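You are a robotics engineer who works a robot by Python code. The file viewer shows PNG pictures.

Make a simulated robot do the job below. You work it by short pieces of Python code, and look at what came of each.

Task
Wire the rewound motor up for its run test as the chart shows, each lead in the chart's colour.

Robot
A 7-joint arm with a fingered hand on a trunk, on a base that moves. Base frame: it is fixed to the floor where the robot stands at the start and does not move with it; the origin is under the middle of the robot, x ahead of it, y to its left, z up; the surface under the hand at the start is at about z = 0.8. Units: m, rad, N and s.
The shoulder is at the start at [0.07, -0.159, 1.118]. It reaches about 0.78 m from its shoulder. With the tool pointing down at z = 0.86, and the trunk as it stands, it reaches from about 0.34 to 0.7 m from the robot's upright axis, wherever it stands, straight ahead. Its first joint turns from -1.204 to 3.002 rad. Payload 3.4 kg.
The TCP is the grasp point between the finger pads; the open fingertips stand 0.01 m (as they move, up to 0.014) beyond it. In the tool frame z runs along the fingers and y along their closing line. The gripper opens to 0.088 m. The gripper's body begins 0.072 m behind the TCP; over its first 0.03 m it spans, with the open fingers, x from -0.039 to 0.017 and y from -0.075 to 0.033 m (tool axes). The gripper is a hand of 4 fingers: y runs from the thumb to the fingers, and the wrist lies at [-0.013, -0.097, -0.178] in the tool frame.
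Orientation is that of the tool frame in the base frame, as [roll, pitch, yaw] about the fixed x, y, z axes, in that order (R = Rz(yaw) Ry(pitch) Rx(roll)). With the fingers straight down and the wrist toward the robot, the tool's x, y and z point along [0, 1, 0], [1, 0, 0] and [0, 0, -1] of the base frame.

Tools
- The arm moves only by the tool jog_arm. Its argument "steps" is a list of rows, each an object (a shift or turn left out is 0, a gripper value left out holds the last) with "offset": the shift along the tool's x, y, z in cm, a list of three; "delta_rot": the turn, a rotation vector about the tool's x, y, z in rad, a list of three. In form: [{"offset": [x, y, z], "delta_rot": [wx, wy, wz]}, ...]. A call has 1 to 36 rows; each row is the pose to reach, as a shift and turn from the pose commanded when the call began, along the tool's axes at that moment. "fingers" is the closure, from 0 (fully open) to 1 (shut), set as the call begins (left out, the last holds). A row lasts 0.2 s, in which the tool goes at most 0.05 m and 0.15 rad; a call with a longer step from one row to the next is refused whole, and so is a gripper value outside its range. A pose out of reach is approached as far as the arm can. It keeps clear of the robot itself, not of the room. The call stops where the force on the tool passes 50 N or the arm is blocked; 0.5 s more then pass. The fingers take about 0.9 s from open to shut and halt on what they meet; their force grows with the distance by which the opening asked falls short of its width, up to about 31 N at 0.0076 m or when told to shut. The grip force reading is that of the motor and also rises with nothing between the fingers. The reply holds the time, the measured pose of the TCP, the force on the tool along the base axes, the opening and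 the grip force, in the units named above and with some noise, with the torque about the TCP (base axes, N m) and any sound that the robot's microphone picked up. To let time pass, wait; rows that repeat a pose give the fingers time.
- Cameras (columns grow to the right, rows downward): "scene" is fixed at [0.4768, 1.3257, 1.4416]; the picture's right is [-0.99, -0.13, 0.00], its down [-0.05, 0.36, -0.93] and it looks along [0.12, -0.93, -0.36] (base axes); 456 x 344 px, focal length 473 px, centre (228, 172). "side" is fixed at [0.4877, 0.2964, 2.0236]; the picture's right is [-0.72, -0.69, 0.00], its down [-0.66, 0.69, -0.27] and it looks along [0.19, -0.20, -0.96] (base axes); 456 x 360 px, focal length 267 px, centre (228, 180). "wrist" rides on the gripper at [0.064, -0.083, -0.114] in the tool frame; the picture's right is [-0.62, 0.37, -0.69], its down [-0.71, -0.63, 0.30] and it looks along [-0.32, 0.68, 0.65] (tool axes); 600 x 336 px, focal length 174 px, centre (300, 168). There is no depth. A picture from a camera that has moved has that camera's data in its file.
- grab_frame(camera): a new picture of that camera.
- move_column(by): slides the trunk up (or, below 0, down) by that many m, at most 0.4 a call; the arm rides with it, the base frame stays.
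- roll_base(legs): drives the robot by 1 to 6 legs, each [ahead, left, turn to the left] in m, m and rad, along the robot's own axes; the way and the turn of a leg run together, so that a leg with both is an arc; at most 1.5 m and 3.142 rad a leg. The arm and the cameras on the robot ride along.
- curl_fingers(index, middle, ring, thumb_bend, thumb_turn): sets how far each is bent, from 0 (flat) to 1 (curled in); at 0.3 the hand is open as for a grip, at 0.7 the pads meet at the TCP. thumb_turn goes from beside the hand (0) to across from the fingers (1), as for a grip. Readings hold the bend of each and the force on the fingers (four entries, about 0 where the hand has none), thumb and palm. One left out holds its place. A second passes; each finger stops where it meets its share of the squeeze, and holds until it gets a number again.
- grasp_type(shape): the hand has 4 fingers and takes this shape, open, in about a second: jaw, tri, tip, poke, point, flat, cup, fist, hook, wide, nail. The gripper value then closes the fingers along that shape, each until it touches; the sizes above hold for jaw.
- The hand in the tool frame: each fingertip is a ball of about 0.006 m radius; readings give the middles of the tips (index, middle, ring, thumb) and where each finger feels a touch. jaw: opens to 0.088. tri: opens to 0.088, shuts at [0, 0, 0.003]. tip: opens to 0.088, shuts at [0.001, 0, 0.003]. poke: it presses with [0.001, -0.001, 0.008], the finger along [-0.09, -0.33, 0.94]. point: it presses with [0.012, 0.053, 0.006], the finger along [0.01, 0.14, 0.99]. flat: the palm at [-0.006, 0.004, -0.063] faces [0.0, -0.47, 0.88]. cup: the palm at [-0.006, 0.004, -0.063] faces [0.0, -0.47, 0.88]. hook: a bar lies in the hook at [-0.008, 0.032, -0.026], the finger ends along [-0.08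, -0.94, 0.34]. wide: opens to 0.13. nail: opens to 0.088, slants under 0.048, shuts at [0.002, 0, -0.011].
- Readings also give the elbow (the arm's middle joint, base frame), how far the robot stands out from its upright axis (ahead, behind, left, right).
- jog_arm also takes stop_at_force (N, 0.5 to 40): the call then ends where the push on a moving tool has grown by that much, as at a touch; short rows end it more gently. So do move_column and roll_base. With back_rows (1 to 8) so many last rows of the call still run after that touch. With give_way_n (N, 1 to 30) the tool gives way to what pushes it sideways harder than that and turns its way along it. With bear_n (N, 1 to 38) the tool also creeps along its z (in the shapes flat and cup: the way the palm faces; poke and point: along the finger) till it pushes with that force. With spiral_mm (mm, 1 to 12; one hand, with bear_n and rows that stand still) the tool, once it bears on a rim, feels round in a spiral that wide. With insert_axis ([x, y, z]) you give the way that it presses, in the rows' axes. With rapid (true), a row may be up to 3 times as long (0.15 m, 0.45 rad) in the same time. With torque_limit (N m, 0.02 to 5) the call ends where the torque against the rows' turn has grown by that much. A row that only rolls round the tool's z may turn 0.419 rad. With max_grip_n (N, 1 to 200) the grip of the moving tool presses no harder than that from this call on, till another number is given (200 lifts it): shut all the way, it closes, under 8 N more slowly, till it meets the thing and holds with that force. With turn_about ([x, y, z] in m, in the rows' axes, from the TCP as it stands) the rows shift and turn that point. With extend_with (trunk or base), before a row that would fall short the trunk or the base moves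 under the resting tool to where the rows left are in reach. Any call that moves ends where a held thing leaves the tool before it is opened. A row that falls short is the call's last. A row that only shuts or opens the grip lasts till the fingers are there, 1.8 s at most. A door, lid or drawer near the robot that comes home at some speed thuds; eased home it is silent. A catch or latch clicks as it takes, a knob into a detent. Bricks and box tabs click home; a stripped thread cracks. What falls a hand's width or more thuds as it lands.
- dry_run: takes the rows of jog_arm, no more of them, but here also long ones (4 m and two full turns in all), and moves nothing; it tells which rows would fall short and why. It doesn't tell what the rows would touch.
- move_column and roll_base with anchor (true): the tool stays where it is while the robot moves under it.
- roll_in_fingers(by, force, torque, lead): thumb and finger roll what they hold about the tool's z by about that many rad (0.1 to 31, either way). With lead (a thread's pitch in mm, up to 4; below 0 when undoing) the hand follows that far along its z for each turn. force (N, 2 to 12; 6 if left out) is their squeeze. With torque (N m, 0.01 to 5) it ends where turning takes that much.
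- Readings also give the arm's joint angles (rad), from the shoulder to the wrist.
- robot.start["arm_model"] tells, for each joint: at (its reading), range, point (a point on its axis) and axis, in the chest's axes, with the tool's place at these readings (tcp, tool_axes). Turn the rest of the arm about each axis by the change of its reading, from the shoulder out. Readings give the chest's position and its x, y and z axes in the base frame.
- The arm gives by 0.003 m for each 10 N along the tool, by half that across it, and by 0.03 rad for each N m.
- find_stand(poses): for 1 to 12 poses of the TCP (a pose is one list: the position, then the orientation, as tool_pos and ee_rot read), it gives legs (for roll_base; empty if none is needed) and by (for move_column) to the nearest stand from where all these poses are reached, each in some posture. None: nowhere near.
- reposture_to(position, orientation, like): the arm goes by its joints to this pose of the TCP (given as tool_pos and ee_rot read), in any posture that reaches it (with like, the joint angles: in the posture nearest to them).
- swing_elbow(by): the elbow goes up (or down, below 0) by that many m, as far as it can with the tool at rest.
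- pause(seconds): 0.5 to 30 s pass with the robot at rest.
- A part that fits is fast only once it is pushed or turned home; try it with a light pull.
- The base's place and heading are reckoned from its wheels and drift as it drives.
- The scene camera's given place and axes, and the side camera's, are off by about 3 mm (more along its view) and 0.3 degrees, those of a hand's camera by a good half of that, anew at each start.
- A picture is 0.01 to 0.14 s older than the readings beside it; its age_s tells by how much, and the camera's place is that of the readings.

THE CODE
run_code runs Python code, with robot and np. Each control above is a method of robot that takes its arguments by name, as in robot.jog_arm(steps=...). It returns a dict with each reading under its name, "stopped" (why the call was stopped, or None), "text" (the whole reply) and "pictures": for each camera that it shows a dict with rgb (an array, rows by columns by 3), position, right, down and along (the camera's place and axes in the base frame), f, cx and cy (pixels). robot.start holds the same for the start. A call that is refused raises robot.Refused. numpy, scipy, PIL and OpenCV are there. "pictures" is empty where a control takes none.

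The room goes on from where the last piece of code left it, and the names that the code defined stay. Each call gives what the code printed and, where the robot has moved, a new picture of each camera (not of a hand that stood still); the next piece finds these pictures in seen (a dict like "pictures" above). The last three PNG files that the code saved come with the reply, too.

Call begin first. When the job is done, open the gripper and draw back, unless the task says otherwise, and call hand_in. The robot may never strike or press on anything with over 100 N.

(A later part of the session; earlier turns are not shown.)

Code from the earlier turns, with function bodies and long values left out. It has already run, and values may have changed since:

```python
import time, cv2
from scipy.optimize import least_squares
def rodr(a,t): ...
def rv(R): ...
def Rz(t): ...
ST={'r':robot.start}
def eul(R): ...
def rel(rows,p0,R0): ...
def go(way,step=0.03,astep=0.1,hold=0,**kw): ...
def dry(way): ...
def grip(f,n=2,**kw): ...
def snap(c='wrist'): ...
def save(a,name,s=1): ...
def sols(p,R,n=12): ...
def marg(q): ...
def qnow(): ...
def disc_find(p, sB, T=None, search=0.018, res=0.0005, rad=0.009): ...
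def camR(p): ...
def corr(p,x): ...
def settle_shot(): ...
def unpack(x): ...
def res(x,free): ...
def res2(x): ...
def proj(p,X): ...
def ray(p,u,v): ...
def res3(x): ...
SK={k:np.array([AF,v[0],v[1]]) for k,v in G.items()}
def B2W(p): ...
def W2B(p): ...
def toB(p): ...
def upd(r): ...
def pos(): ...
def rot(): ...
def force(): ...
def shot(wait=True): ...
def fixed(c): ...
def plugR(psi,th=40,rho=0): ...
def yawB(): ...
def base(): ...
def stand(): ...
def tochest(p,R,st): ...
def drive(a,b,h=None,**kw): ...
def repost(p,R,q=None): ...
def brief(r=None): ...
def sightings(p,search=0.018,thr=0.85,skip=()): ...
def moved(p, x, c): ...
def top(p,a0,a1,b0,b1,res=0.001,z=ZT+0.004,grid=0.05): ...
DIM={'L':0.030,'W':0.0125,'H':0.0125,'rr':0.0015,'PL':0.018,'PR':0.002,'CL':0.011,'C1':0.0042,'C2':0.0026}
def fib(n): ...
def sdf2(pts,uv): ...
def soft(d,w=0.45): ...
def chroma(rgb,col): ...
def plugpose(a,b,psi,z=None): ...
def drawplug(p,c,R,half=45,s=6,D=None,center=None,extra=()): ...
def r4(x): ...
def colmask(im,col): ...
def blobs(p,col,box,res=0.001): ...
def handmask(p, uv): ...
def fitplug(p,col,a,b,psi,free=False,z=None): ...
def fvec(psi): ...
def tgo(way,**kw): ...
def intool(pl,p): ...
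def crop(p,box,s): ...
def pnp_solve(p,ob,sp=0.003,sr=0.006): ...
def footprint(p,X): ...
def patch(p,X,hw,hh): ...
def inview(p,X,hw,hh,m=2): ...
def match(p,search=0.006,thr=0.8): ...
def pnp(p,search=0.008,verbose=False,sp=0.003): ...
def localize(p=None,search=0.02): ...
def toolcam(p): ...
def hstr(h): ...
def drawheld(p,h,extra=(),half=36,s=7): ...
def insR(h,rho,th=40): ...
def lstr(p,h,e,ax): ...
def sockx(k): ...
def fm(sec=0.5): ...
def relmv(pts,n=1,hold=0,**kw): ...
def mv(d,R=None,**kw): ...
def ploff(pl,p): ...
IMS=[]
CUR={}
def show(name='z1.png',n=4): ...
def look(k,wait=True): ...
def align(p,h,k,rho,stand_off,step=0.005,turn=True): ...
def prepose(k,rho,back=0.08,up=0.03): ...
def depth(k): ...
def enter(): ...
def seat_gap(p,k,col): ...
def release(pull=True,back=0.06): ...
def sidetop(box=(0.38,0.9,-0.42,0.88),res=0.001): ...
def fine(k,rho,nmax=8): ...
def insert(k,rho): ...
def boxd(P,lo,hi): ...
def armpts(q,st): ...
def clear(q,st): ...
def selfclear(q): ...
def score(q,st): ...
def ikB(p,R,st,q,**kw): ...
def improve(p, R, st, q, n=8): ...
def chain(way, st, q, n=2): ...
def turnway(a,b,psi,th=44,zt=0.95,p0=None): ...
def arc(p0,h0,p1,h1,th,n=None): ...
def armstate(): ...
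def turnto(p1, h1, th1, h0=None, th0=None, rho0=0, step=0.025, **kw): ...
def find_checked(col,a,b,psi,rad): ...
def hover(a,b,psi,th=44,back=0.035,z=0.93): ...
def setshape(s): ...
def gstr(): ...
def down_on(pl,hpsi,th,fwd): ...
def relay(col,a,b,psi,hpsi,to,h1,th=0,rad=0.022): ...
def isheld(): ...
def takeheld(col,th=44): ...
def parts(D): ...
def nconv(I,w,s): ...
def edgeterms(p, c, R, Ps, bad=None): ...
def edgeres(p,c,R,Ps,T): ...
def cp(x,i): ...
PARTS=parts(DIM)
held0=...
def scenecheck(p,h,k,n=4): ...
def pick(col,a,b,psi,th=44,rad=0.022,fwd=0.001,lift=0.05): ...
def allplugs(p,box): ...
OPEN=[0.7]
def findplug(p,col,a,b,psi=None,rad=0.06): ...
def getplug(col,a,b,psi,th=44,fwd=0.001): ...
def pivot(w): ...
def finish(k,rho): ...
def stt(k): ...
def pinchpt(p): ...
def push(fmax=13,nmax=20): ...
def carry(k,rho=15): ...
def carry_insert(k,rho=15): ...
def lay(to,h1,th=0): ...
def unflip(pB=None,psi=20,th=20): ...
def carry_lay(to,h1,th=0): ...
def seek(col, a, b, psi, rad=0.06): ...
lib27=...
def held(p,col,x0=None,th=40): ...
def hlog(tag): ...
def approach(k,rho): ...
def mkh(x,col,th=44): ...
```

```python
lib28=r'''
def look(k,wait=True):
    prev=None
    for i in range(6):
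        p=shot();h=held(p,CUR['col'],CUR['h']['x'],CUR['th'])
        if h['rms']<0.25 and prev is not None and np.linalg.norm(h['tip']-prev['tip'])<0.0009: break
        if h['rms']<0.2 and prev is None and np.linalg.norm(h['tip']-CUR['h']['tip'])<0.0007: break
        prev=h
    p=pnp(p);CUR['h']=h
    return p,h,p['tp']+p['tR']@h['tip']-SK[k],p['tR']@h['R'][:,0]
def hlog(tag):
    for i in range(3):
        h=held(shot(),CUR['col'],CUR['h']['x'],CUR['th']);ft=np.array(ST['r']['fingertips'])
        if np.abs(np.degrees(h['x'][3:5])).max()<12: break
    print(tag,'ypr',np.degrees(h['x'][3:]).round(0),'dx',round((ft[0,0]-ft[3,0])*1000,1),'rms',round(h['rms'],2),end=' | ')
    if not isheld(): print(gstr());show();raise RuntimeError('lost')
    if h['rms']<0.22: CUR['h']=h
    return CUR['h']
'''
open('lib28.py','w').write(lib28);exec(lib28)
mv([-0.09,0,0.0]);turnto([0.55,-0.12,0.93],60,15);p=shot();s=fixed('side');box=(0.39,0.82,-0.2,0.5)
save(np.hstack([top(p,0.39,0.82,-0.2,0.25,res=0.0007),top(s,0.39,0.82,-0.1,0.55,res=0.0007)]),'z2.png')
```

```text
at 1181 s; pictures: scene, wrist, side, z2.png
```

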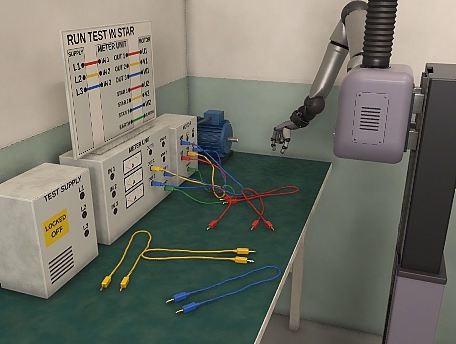

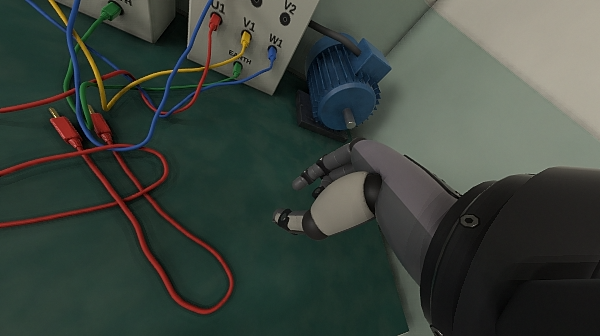

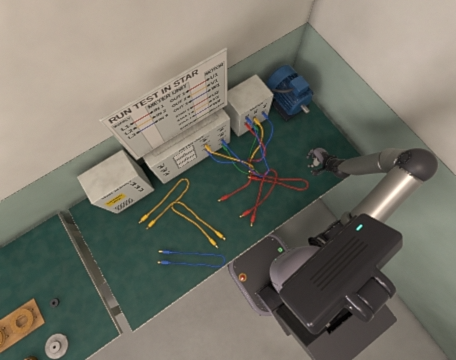

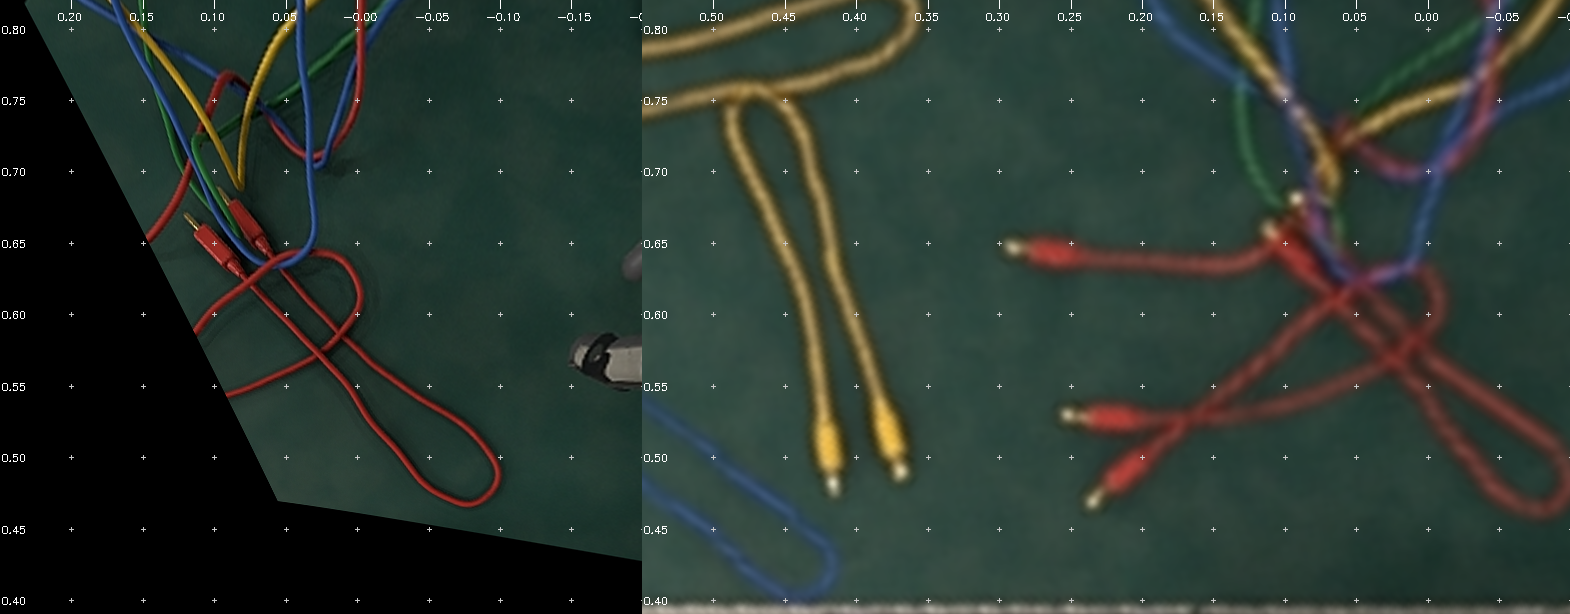

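```python
turnto([0.60,-0.06,0.87],55,25);p=shot();a=top(p,0.52,0.72,-0.04,0.16,res=0.00028)
turnto([0.53,0.05,0.87],20,25);p=shot();b=top(p,0.52,0.72,-0.04,0.16,res=0.00028)
save(np.hstack([a,b]),'z2.png')
```

```text
at 1186 s; pictures: scene, wrist, side, z2.png
```

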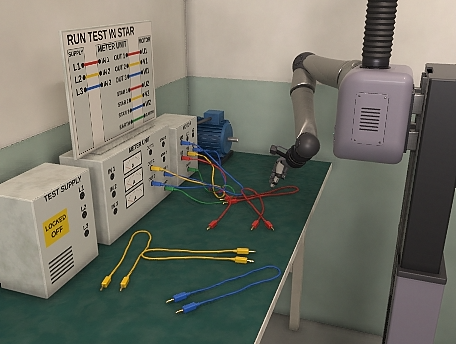

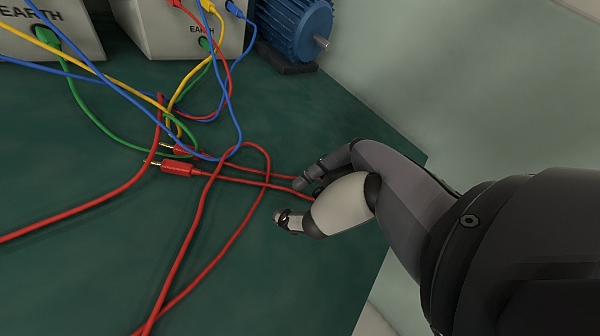

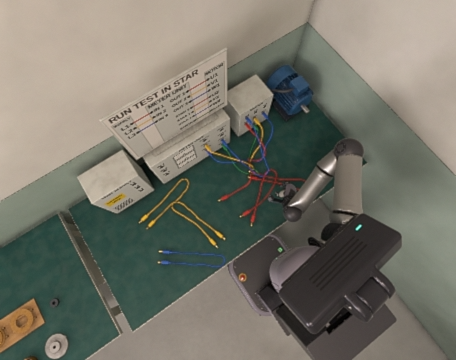

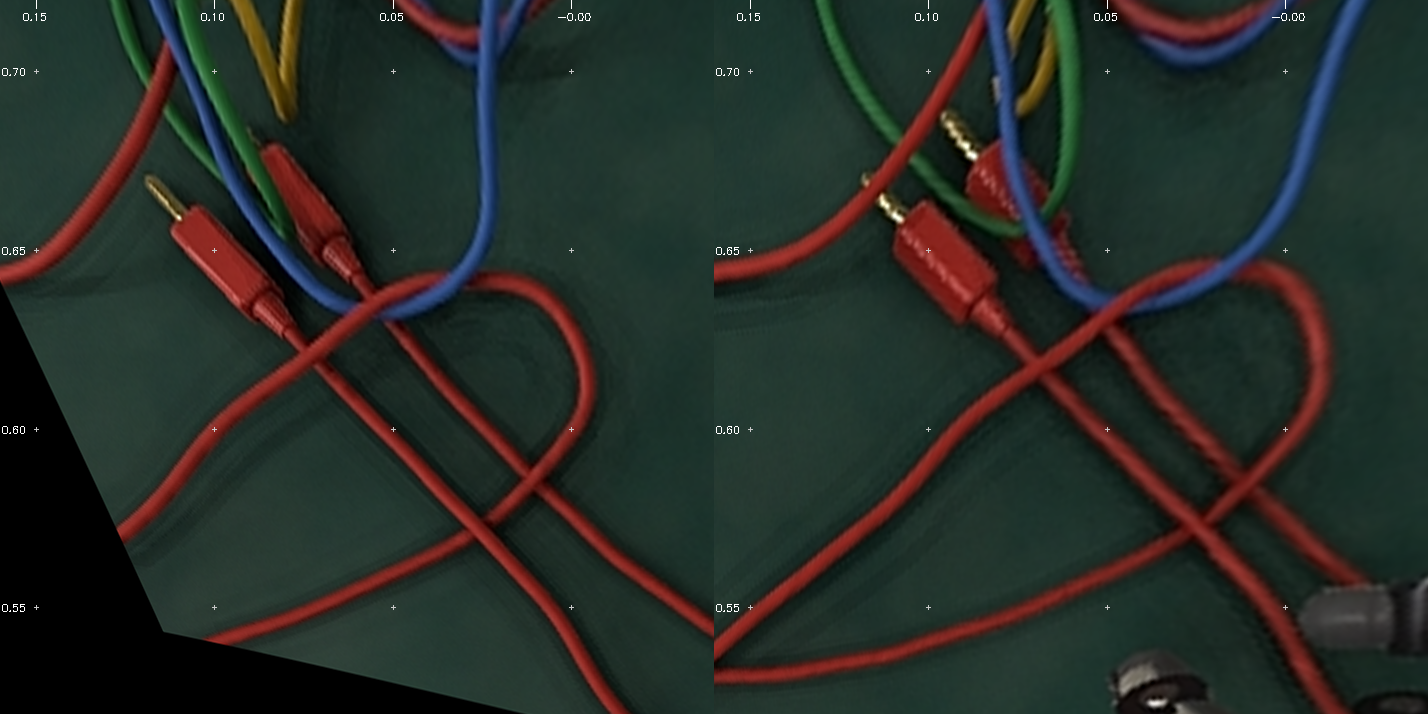

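```python
setshape('tri');hover(0.49,0.212,-47,0,back=0.025);p=shot();allplugs(p,(0.42,0.6,0.12,0.3))
nx=relay('r',0.49,0.212,133,-47,(0.585,-0.15),100);print(nx);unflip([0.56,-0.1,0.92])
turnto([0.56,-0.10,0.89],55,20);p=shot();box=(0.42,0.76,-0.22,0.2);allplugs(p,box);save(top(p,*box,res=0.0005),'z2.png');show()
```

```text
r [(0.53, 0.221, 88.0), (0.494, 0.211, 130.0)]
plug r [0.4919 0.2123] 129.0 rms 0.12
down: off mm [ 3.4 -0.3  0.6] dyaw -3.2 F [-0.1 -0.2  0. ] clear 0.066 self 0.169 marg 0.49
down: off mm [-0.6  0.3 -0.6] dyaw 6.5 F [0.4 0.3 2.2] clear 0.066 self 0.169 marg 0.48
down: off mm [0.2 1.5 0.2] dyaw 1.5 F [-0.  -0.4  0.6] clear 0.066 self 0.170 marg 0.50
laid z 0.8096 stop True
(0.585, -0.15, -80)
r [(0.655, 0.071, 32.0), (0.645, 0.095, -133.0), (0.584, -0.157, -80.0)]
at 1246 s; pictures: scene, wrist, side, z2.png, z1.png
```

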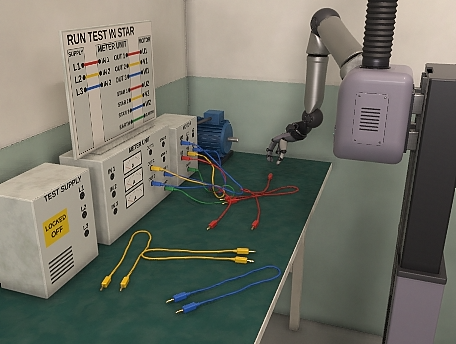

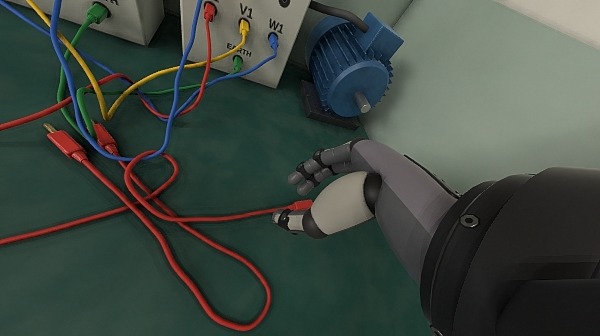

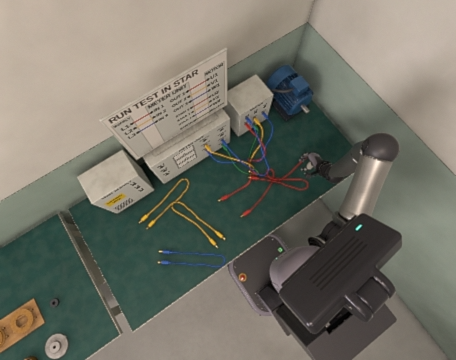

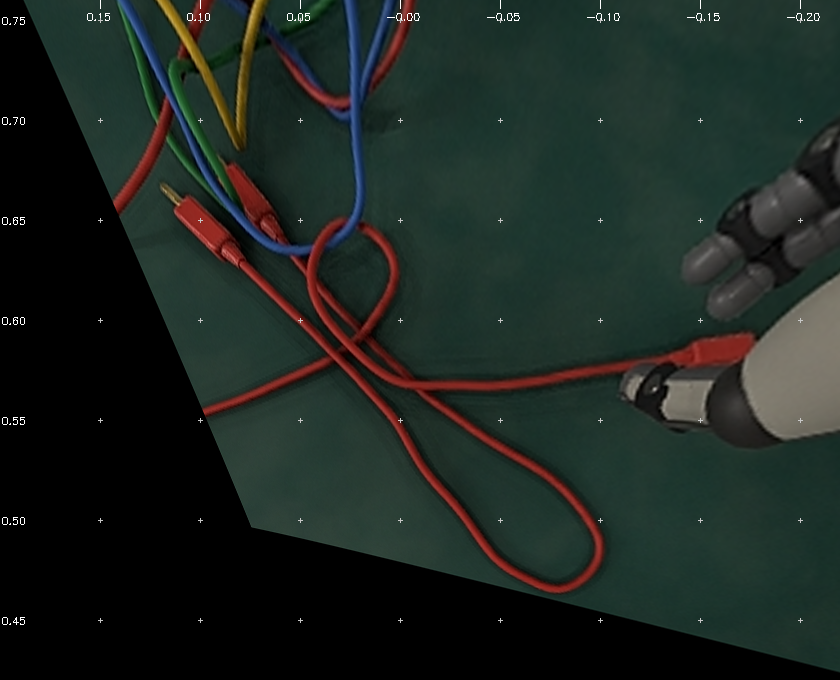

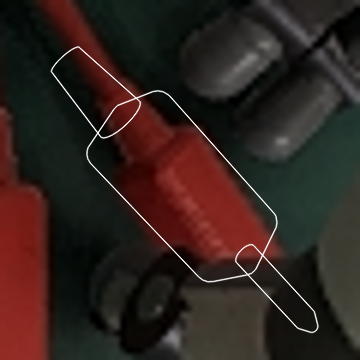

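```python
src=open('lib21.py').read()
src=src.replace("p=shot();q=fitplug(p,col,*pl['c'][:2],pl['psi']);d,dy=ploff(q,p)","p=shot();q=fitplug(p,col,*pl['c'][:2],pl['psi'])\n        if sg<0 and (np.linalg.norm(q['c']-pl0['c'])>0.0035 or abs(q['psi']-pl0['psi'])>6): q=pl0;print('kept hover fit')\n        d,dy=ploff(q,p)").replace("    grip(OPEN[0],2)","    pl0=pl;grip(OPEN[0],2)")
exec(src);open('lib21.py','w').write(src)
OPEN[0]=0.78
nx=relay('r',0.644,0.097,45,45,(0.475,0.17),85);print(nx);OPEN[0]=0.7;unflip([0.56,0.0,0.92])
turnto([0.54,-0.04,0.90],60,15);p=shot();box=(0.40,0.76,-0.2,0.28);allplugs(p,box);save(top(p,*box,res=0.0006),'z2.png');show()
```

```text
plug r [0.6472 0.0961] 46.2 rms 0.19
down: off mm [-5.2  0.7 10.2] dyaw -12.0 F [-1.   0.1  1.7] clear 0.074 self 0.147 marg 0.31
Traceback (most recent call last):
  File "code80", line 6, in <module>
    nx=relay('r',0.644,0.097,45,45,(0.475,0.17),85);print(nx);OPEN[0]=0.7;unflip([0.56,0.0,0.92])
RuntimeError: fit jumped
at 1266 s; pictures: scene, wrist, side, z1.png
```

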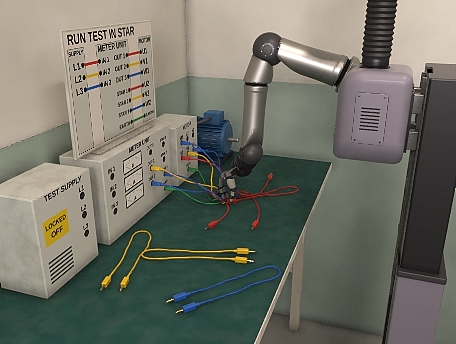

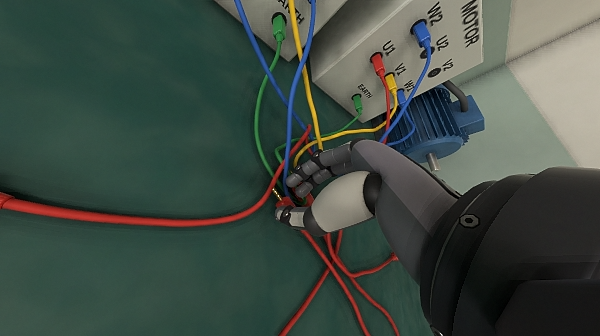

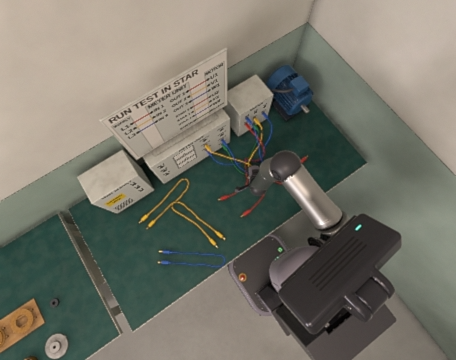

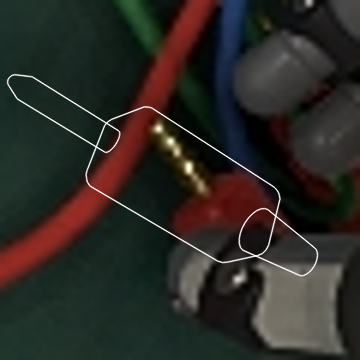

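```python
print(ST['r'].get('touch'),pos())
relmv([[0,0,0.045]],5);ST['h']=45;turnto([0.60,0.045,0.86],45,0);p=shot()
pl=fitplug(p,'r',0.644,0.097,45);print(pl['c'],pl['psi'],pl['rms'])
save(np.hstack([top(p,0.58,0.72,0.02,0.16,res=0.00025),drawplug(p,pl['c'],pl['R'],40,7)]),'z2.png')
```

```text
None [0.6566 0.1043 0.8206]
[0.6459 0.095  0.806 ] 45.00173752655121 0.19860332045043386
at 1269 s; pictures: scene, wrist, side, z2.png
```

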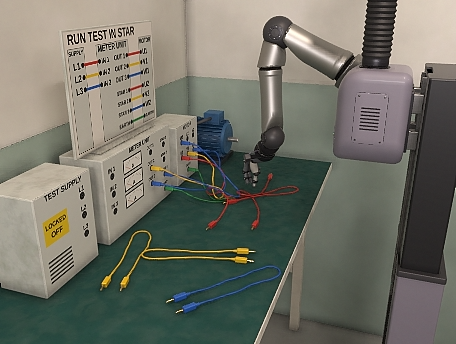

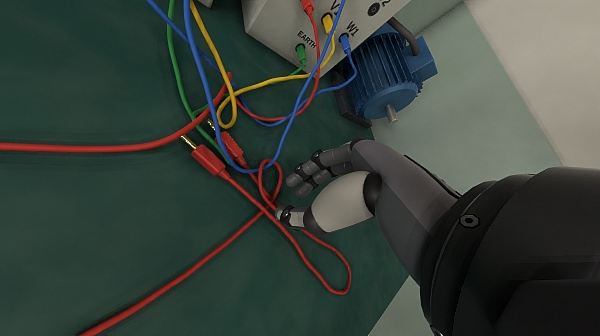

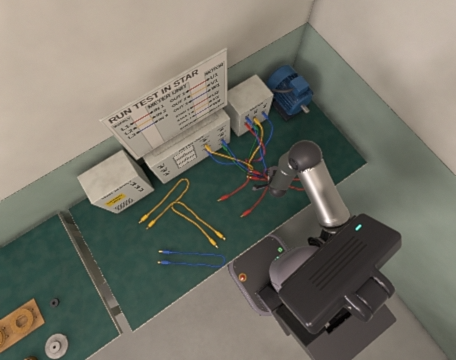

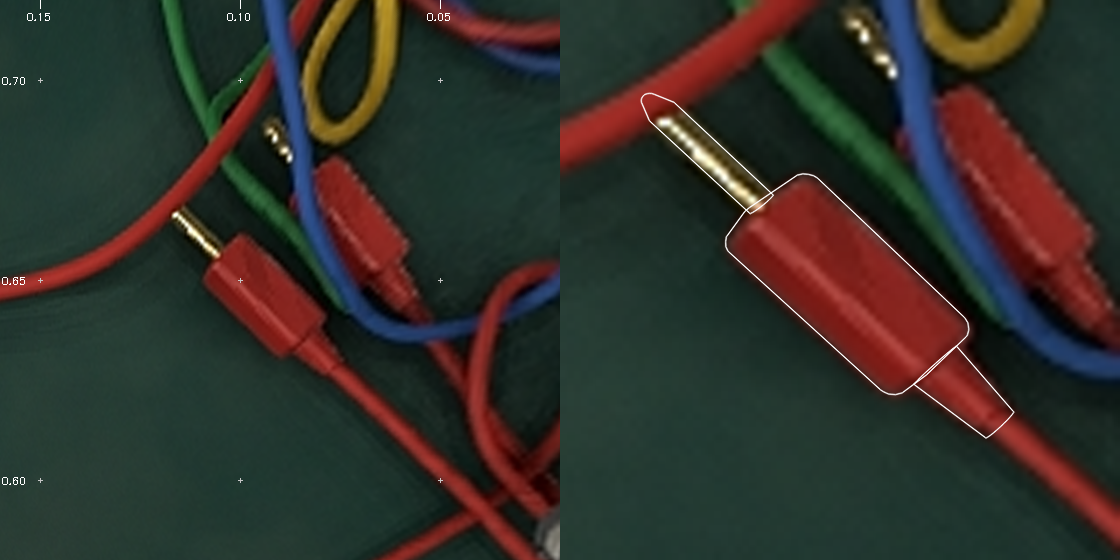

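```python
grip(0.7,2);ft=np.array(ST['r']['fingertips']);mid=(ft[0]+ft[1])/2;print(mid)
R=plugR(45,0,0);right=R[:,1]
pg=pl['c']+right*0.003-0.002*fvec(45);pg[2]=0.812+0.006;pt=pg-R@mid
tgo([(pt+[0,0,0.03],R)],step=0.015);shot();go([(pt+[0,0,0.006],R)],step=0.004,stop_at_force=2.5);p=shot();print(pos()-pt)
IMS.append(drawplug(p,pl['c'],pl['R'],30,6))
r=relmv([[*(pt-pos())[:2],-0.011]],11,stop_at_force=2.5);p=shot();print(pos()-pt,force(),ST['r'].get('touch'));IMS.append(drawplug(p,pl['c'],pl['R'],30,6))
r=relmv([[0,0,-0.0008],-right*0.04-0.008*fvec(45)+[0,0,-0.0008]],8,stop_at_force=7);p=shot();print(r['stopped'],force());IMS.append(crop(p,(245,160,325,240),4.5))
relmv([[0,0,0.04]],4);turnto([0.58,0.08,0.86],45,0);p=shot();allplugs(p,(0.55,0.72,0.02,0.2));IMS.append(top(p,0.55,0.73,0.02,0.2,res=0.0005));show()
```

```text
[0.0006 0.0197 0.004 ]
[-0.0018 -0.0003  0.0043]
[ 0.0014 -0.0005 -0.0001] [-0.0626  0.059   0.33  ] None
None [-0.406  -0.0085  0.06  ]
r [(0.645, 0.093, 48.0), (0.597, 0.035, -154.0)]
at 1285 s; pictures: scene, wrist, side, z1.png
```

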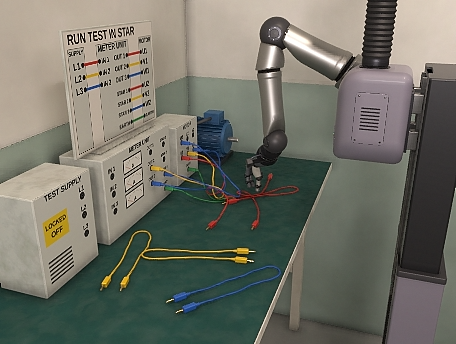

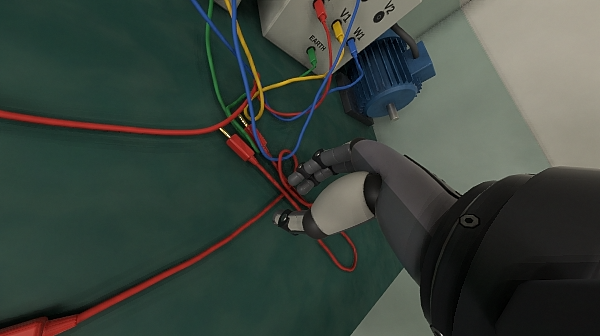

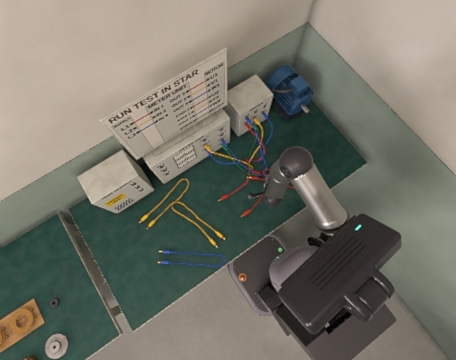

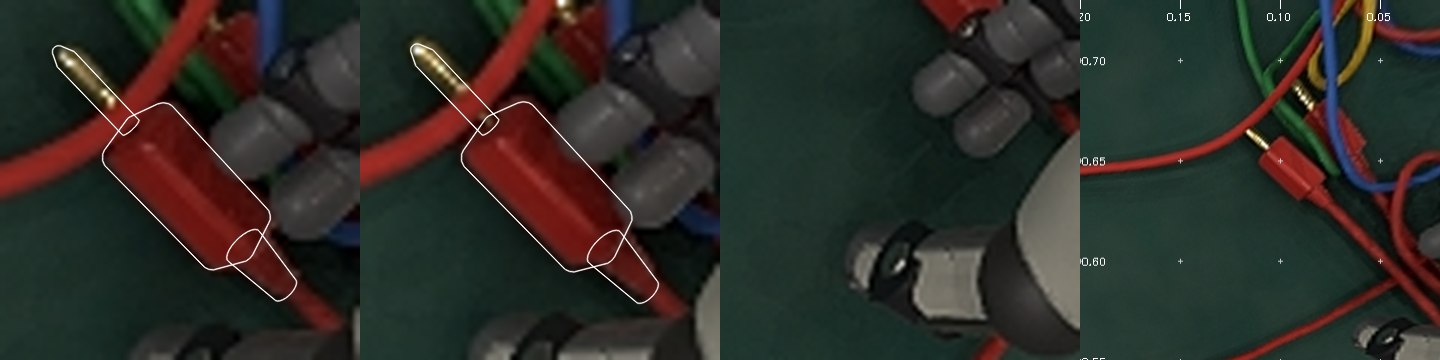

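```python
p=shot();pl=fitplug(p,'r',0.645,0.094,46);print(pl['c'],pl['psi'])
pg=pl['c']+right*0.004-0.002*fvec(45);pg[2]=0.812+0.006;pt=pg-R@mid
tgo([(pt+[0,0,0.03],R)],step=0.015);shot();go([(pt+[0,0,0.004],R)],step=0.004,stop_at_force=2.5);shot()
r=relmv([[*(pt-pos())[:2],0]],2,hold=8,bear_n=3);p=shot();print(pos()-pt,force(),ST['r'].get('touch'));IMS.append(drawplug(p,pl['c'],pl['R'],30,6))
r=relmv([-right*0.04-0.008*fvec(45)],14,bear_n=3);p=shot();print(r['stopped'],force(),pos());IMS.append(crop(p,(245,160,325,240),4.5))
relmv([[0,0,0.04]],4);turnto([0.58,0.08,0.86],45,0);p=shot();allplugs(p,(0.55,0.72,0.02,0.2));IMS.append(top(p,0.55,0.73,0.02,0.2,res=0.0005));show()
```

```text
[0.646  0.0952 0.806 ] 47.25585102520516
[ 0.      0.0007 -0.0002] [-0.6571 -0.6491  3.27  ] [[0.0075, 0.0203, 0.0097], [-0.0106, 0.0178, 0.0096], None, None]
None [ 0.2406 -0.1871 -0.12  ] [0.5984 0.1269 0.8137]
r [(0.644, 0.094, -133.0), (0.599, 0.035, -148.0)]
at 1299 s; pictures: scene, wrist, side, z1.png
```

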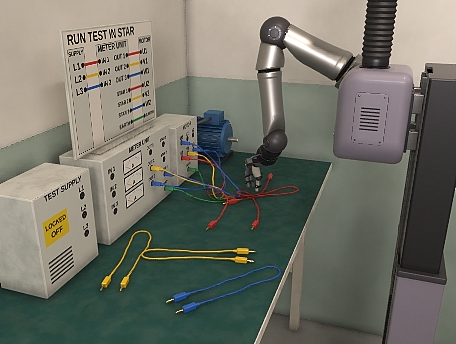

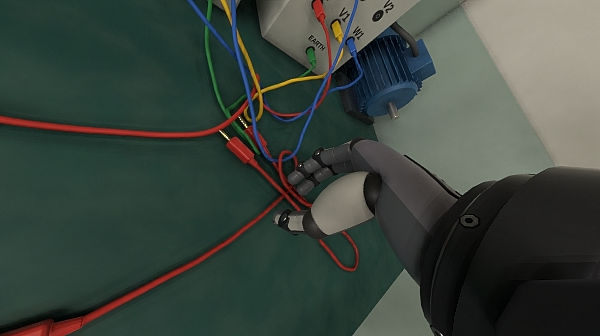

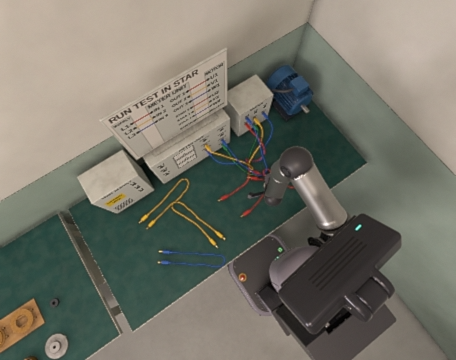

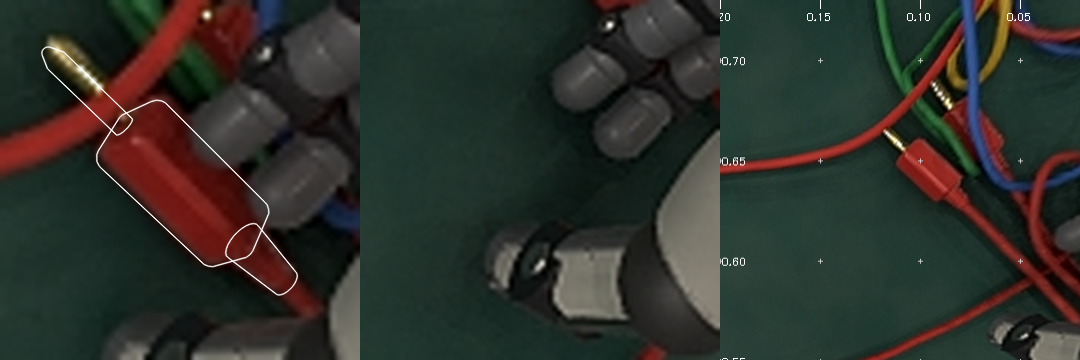

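```python
setshape('tip');grip(0.62,3);turnto([0.60,0.05,0.86],45,0);p=shot();pl=fitplug(p,'r',0.645,0.094,46);print(pl['c'],pl['psi'])
ft=np.array(ST['r']['fingertips']);print(ft[[0,3]])
R=plugR(45,0,0)
pg=pl['c']+right*0.012-0.003*fvec(45);pg[2]=0.806;pt=pg-R@ft[0]
tgo([(pt+[0,0,0.04],R)],step=0.015);shot();go([(pt+[0,0,0.016],R)],step=0.004,stop_at_force=2.5);shot()
r=relmv([[*(pt-pos())[:2],-0.005]],3,hold=8,bear_n=2.5);p=shot();print(pos()-pt,force(),ST['r'].get('touch'));IMS.append(drawplug(p,pl['c'],pl['R'],30,6))
r=relmv([-right*0.04-0.004*fvec(45)],14,bear_n=1.5);p=shot();print(r['stopped'],force(),pos());IMS.append(crop(p,(245,160,325,240),4.5))
relmv([[0,0,0.04]],4);turnto([0.58,0.08,0.86],45,0);p=shot();allplugs(p,(0.55,0.72,0.02,0.2));IMS.append(top(p,0.55,0.73,0.02,0.2,res=0.0005));show()
```

```text
[0.6455 0.0965 0.806 ] 46.10747364408537
[[-0.0002  0.0231  0.0033]
 [-0.0005 -0.0227  0.0025]]
[-0.0001  0.0022  0.0061] [-0.1586  0.7026  0.59  ] None
None [ 0.6608 -0.0432  1.39  ] [0.6044 0.1289 0.8089]
r [(0.612, 0.12, 61.0), (0.603, 0.032, -143.0)]
at 1319 s; pictures: scene, wrist, side, z1.png
```

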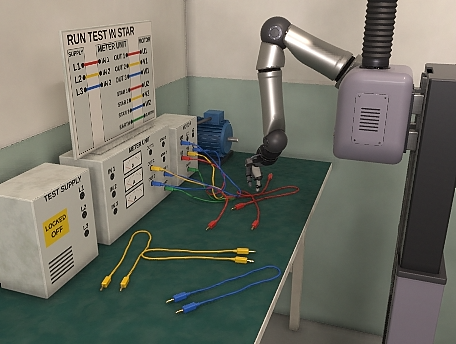

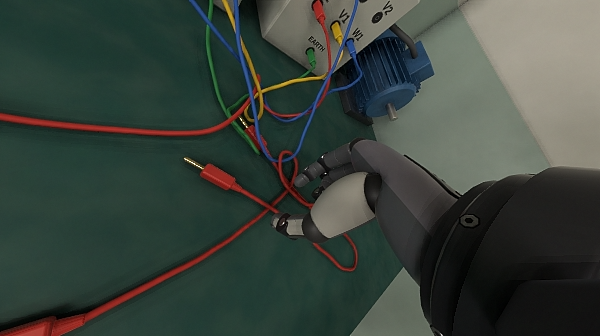

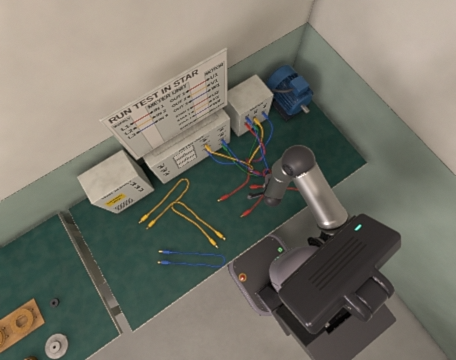

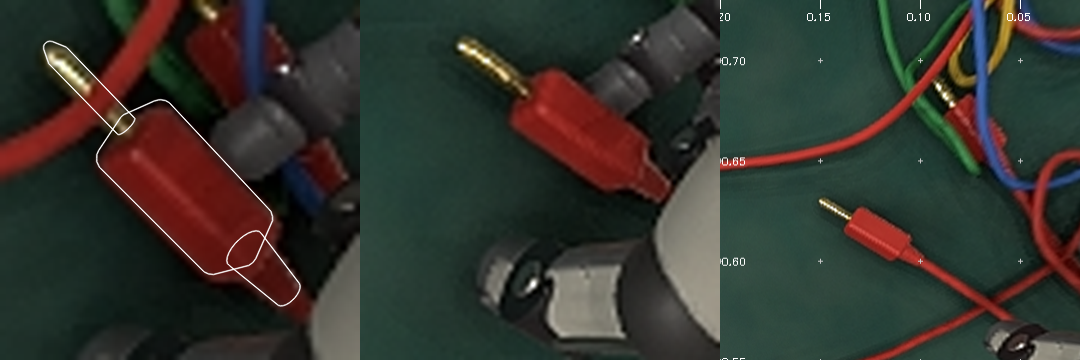

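```python
OPEN[0]=0.7
nx=relay('r',0.612,0.12,61,61,(0.47,0.13),80);print(nx);unflip([0.56,0.0,0.92])
turnto([0.54,-0.04,0.90],60,15);p=shot();box=(0.40,0.76,-0.2,0.28);allplugs(p,box);save(top(p,*box,res=0.0007),'z2.png');IMS.clear()
```

```text
plug r [0.6126 0.1217] 58.7 rms 0.1
down: off mm [1.  1.7 1.8] dyaw 0.5 F [-0.3  0.3  0.4] clear 0.067 self 0.149 marg 0.30
Traceback (most recent call last):
  File "code85", line 3, in <module>
    nx=relay('r',0.612,0.12,61,61,(0.47,0.13),80);print(nx);unflip([0.56,0.0,0.92])
RuntimeError: would fall short: row 2 (row 2: joint 4 at its end (1 is at the shoulder); short by 0.056 m and 0.14 rad; the last pose is in reach with the trunk moved by -0.4 m; with extend_with the robot looks for a place from which the rows are in reach)
fingertips at the last pose, as now bent (base frame): [[0.501, 0.032, 0.864], [0.496, 0.018, 0.865], [0.479, 0.01, 0.924], [0.48, 0.033, 0.865]]
at 1336 s; pictures: scene, wrist, side
```

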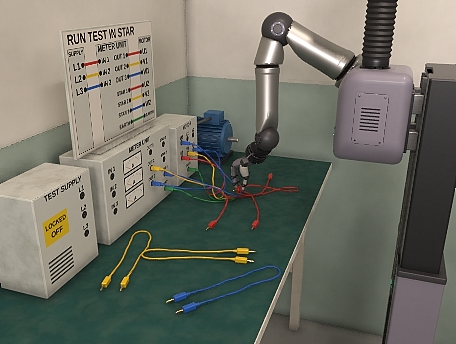

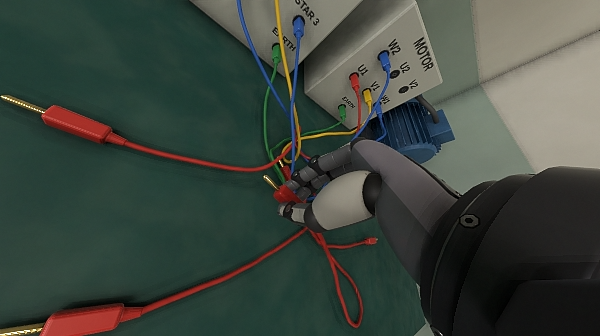

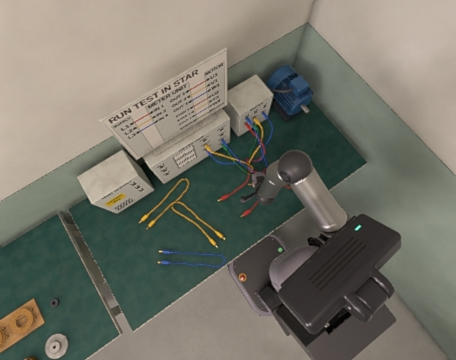

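```python
drive(0.085,0.25);localize();print(isheld(),pos())
lay((0.47,0.16),80);unflip([0.56,0.0,0.92])
turnto([0.52,-0.04,0.90],60,15);p=shot();box=(0.40,0.76,-0.2,0.28);allplugs(p,box);save(top(p,*box,res=0.0007),'z2.png');IMS.clear()
```

```text
base [ 0.084  0.25  -0.099] None
localize good 8 of 8 shift mm [ 2.5 -2.2 -0.4] yaw -0.21
True [0.501  0.1216 0.8729]
laid z 0.8098 stop True
r [(0.602, 0.029, 40.0), (0.583, -0.149, -64.0)]
at 1350 s; pictures: scene, wrist, side, z2.png
```

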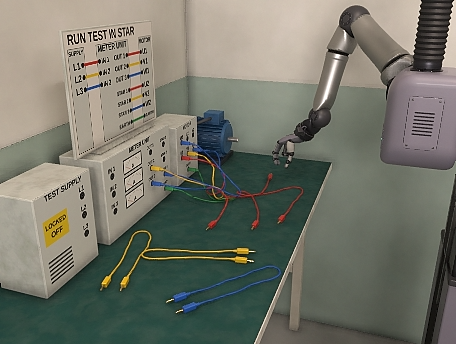

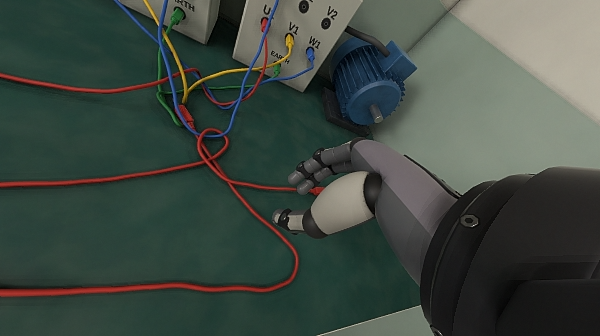

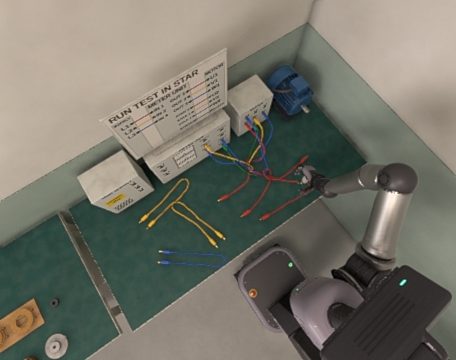

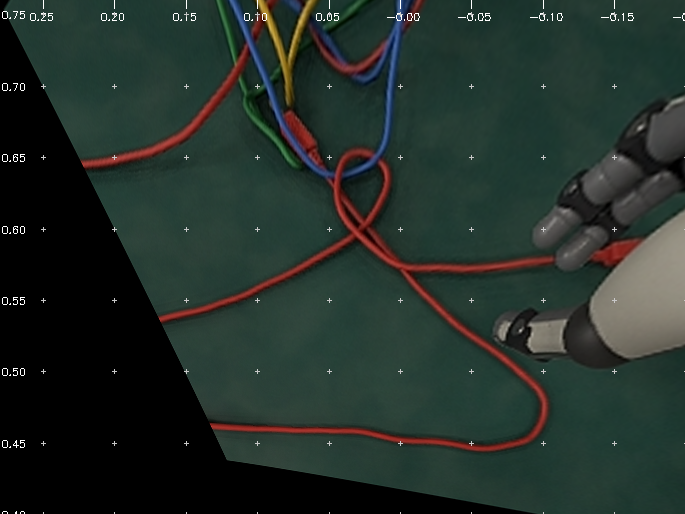

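```python
turnto([0.60,0.05,0.96],10,30);drive(0.13,0.55);localize()
nx=relay('y',0.513,0.377,192,12,(0.56,0.325),135);print(nx);unflip([0.6,0.35,0.93])
nx=seek('y',0.56,0.32,-70);show()
```

```text
base [ 0.131  0.552 -0.54 ] None
localize good 17 of 18 shift mm [-2.4 -5.4  0.2] yaw 0.17
plug y [0.5189 0.375 ] 197.3 rms 0.1
down: off mm [ 0.2 -0.8  0.6] dyaw -1.4 F [0.  0.  0.3] clear 0.067 self 0.153 marg 0.36
laid z 0.8099 stop True
(0.56, 0.325, -45)
seek [0.559 0.317] -78 rms 0.14
at 1400 s; pictures: scene, wrist, side, z1.png
```

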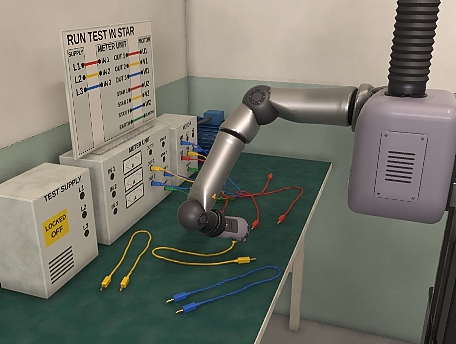

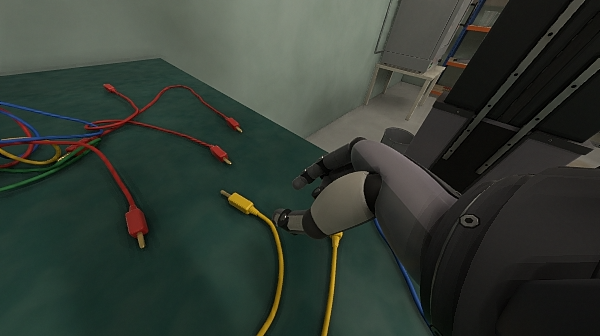

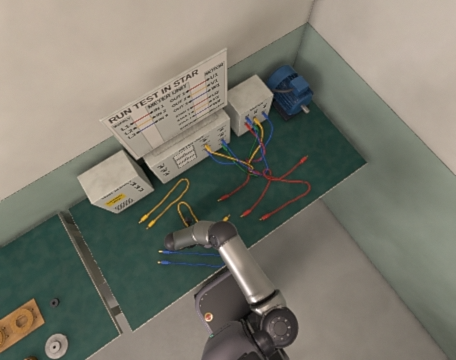

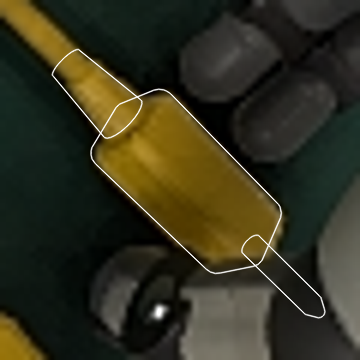

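```python
getplug('y',*nx);turnto([0.62,0.33,1.03],-10,44,step=0.015);drive(0.19,0.25);localize()
turnto([0.69,-0.12,1.02],0,44,step=0.015);hlog('over')
carry_insert('V2',10);brief();show()
```

```text
plug y [0.5579 0.3179] -77.8 rms 0.14
down: off mm [ 1.4 -0.6  1.7] dyaw 0.7 F [0.2 0.2 1.2] clear 0.027 self 0.168 marg 0.39
held mm [-2.7  0.5  3.1] yaw/pitch/roll [ 2.5 -7.2 -6.5] rms 0.14 open 0.0067 ff [12.6, 0.0, 12.7] idx [ 1.6 10.2  2.1] thumb [ 0.9 -9.5  1.8]
base [ 0.193  0.253 -0.142] None
localize good 13 of 14 shift mm [-2.3  6.7 -0.3] yaw 0.05
over ypr [-12. -11.   2.] dx -1.9 rms 0.12 | pre ypr [ -2. -10.  -5.] dx 0.3 rms 0.11 | clear 0.114 self 0.153 marg 0.57
localize good 9 of 9 shift mm [1.  1.5 1. ] yaw -0.15
fine -5.6,-0.1,0.1/-0,1 -3.3,-0.2,0.2/-0,2 -3.3,-0.3,0.1/-0,1 | held mm [-1.5  0.4  2.1] yaw/pitch/roll [ -1.9 -11.4  -4.5] rms 0.11 pnp 6 cam a 0.815
enter [ 4.7  0.7 -0.4] [-2.1  0.6  0.3] stop
pivot deg [ 0.  -1.8  0.8]
push depth/F(off): 5/1,-0.2,-0.4(3) 8/5,0.5,0.0(2) 10/5,0.8,-0.2(3) 13/6,0.1,0.5(2) 14/9,-0.6,0.5(2) 15/11,0.7,-0.2(2) 19/10,0.8,0.1(1) 19/10,0.7,-0.6(1) 20/14,0.9,0.2(1) 20/13,-0.1,0.5(1)
released V2 pull N 2.3 gap mm 0.1 pnp 3
t 1472.8 P [ 0.7977 -0.1171  1.0017] F [ 0.4  0.7 -0.3] open 0.0245 gf 0.1 q [ 2.32  0.55  0.03  1.57  1.35  0.52 -0.3 ] stop None
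at 1473 s; pictures: scene, wrist, side, z1.png
```

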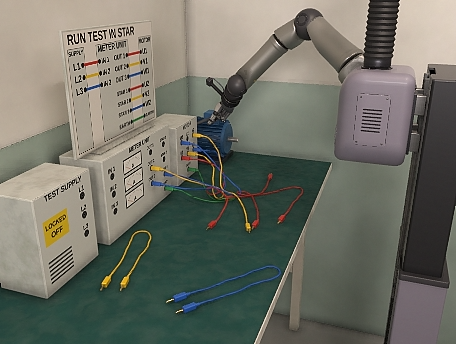

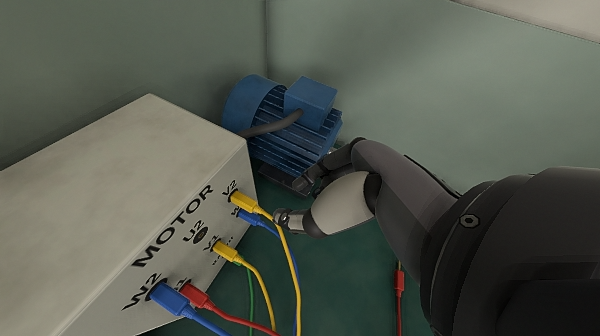

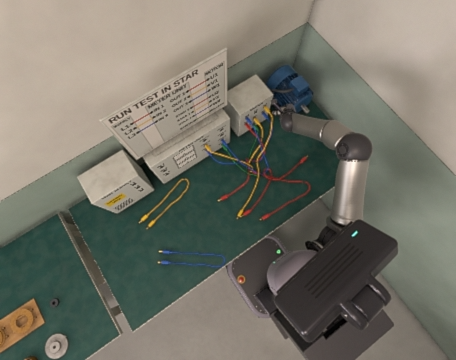

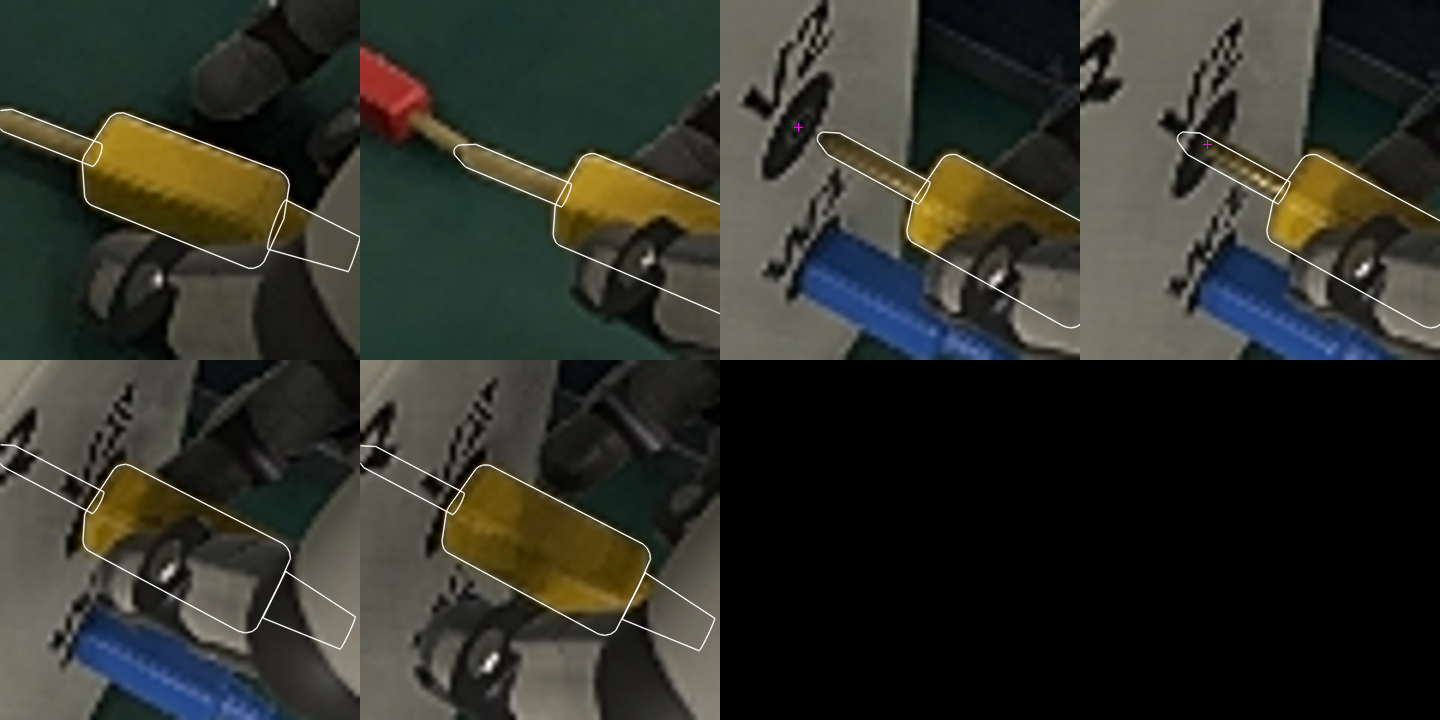

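```python
mv([-0.09,0,0.0]);turnto([0.66,0.05,1.0],20,35);drive(0.08,0.33);localize();turnto([0.52,0.14,0.88],60,30)
p=shot();box=(0.44,0.70,0.08,0.34);allplugs(p,box);save(top(p,*box,res=0.0004),'z2.png')
```

```text
base [ 0.081  0.329 -0.184] None
localize good 17 of 19 shift mm [ 3.3 -5.2 -0.6] yaw 0.22
r [(0.649, 0.26, 78.0), (0.532, 0.216, 85.0), (0.468, 0.154, 85.0)]
y [(0.547, 0.24, 117.0)]
at 1481 s; pictures: scene, wrist, side, z2.png
```

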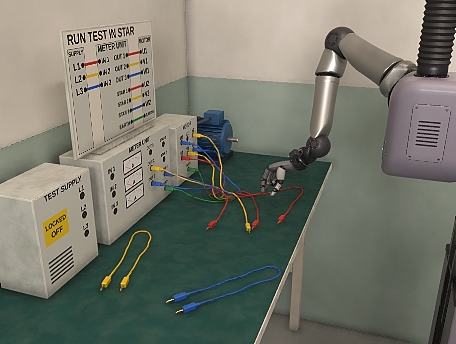

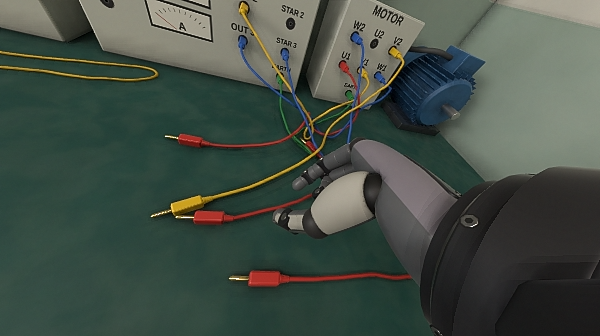

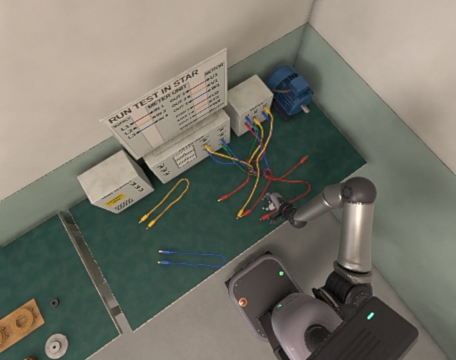

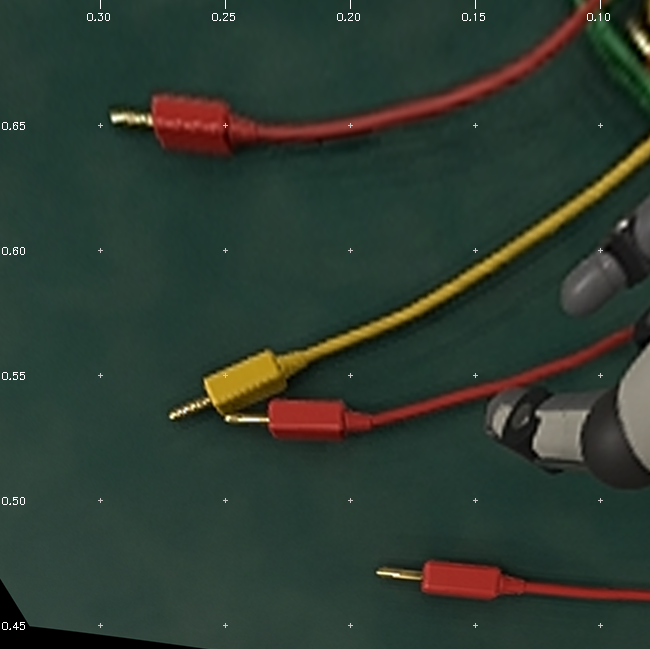

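```python
pl=findplug(p,'y',0.547,0.242,115,0.02);print(pl['c'],pl['psi'])
grip(0.7,2);c=pl['c']+0.028*fvec(pl['psi']);R=plugR(95,10,0)
turnto([c[0],c[1],0.85],95,10);shot();go([([c[0],c[1]+0.002,0.82],R)],step=0.006,stop_at_force=2.5);shot()
r=relmv([[c[0]-pos()[0],c[1]+0.002-pos()[1],0.8105-pos()[2]]],8,stop_at_force=2);print(pos(),r['stopped']);IMS.append(crop(shot(),(245,160,325,240),4.5))
r=relmv([[0.02,0.004,0.0005],[0.05,0.0,0.0005]],8,stop_at_force=5);print(r['stopped']);IMS.append(crop(shot(),(245,160,325,240),4.5))
relmv([[-0.004,0,0],[-0.004,0,0.05]],3);turnto([0.53,0.17,0.87],65,35);p=shot();allplugs(p,(0.48,0.68,0.12,0.32));IMS.append(top(p,0.48,0.66,0.14,0.32,res=0.0005));show()
```

```text
[0.547  0.2416 0.806 ] 114.26963666846828
[0.5359 0.269  0.8101] stopped in row 8: the force on the tool changed by as much as was asked; the commanded pose now lies on the row's line, as far along as the tool got
None
r [(0.65, 0.26, 78.0), (0.533, 0.215, 88.0)]
y [(0.566, 0.226, 99.0)]
at 1499 s; pictures: scene, wrist, side, z1.png
```

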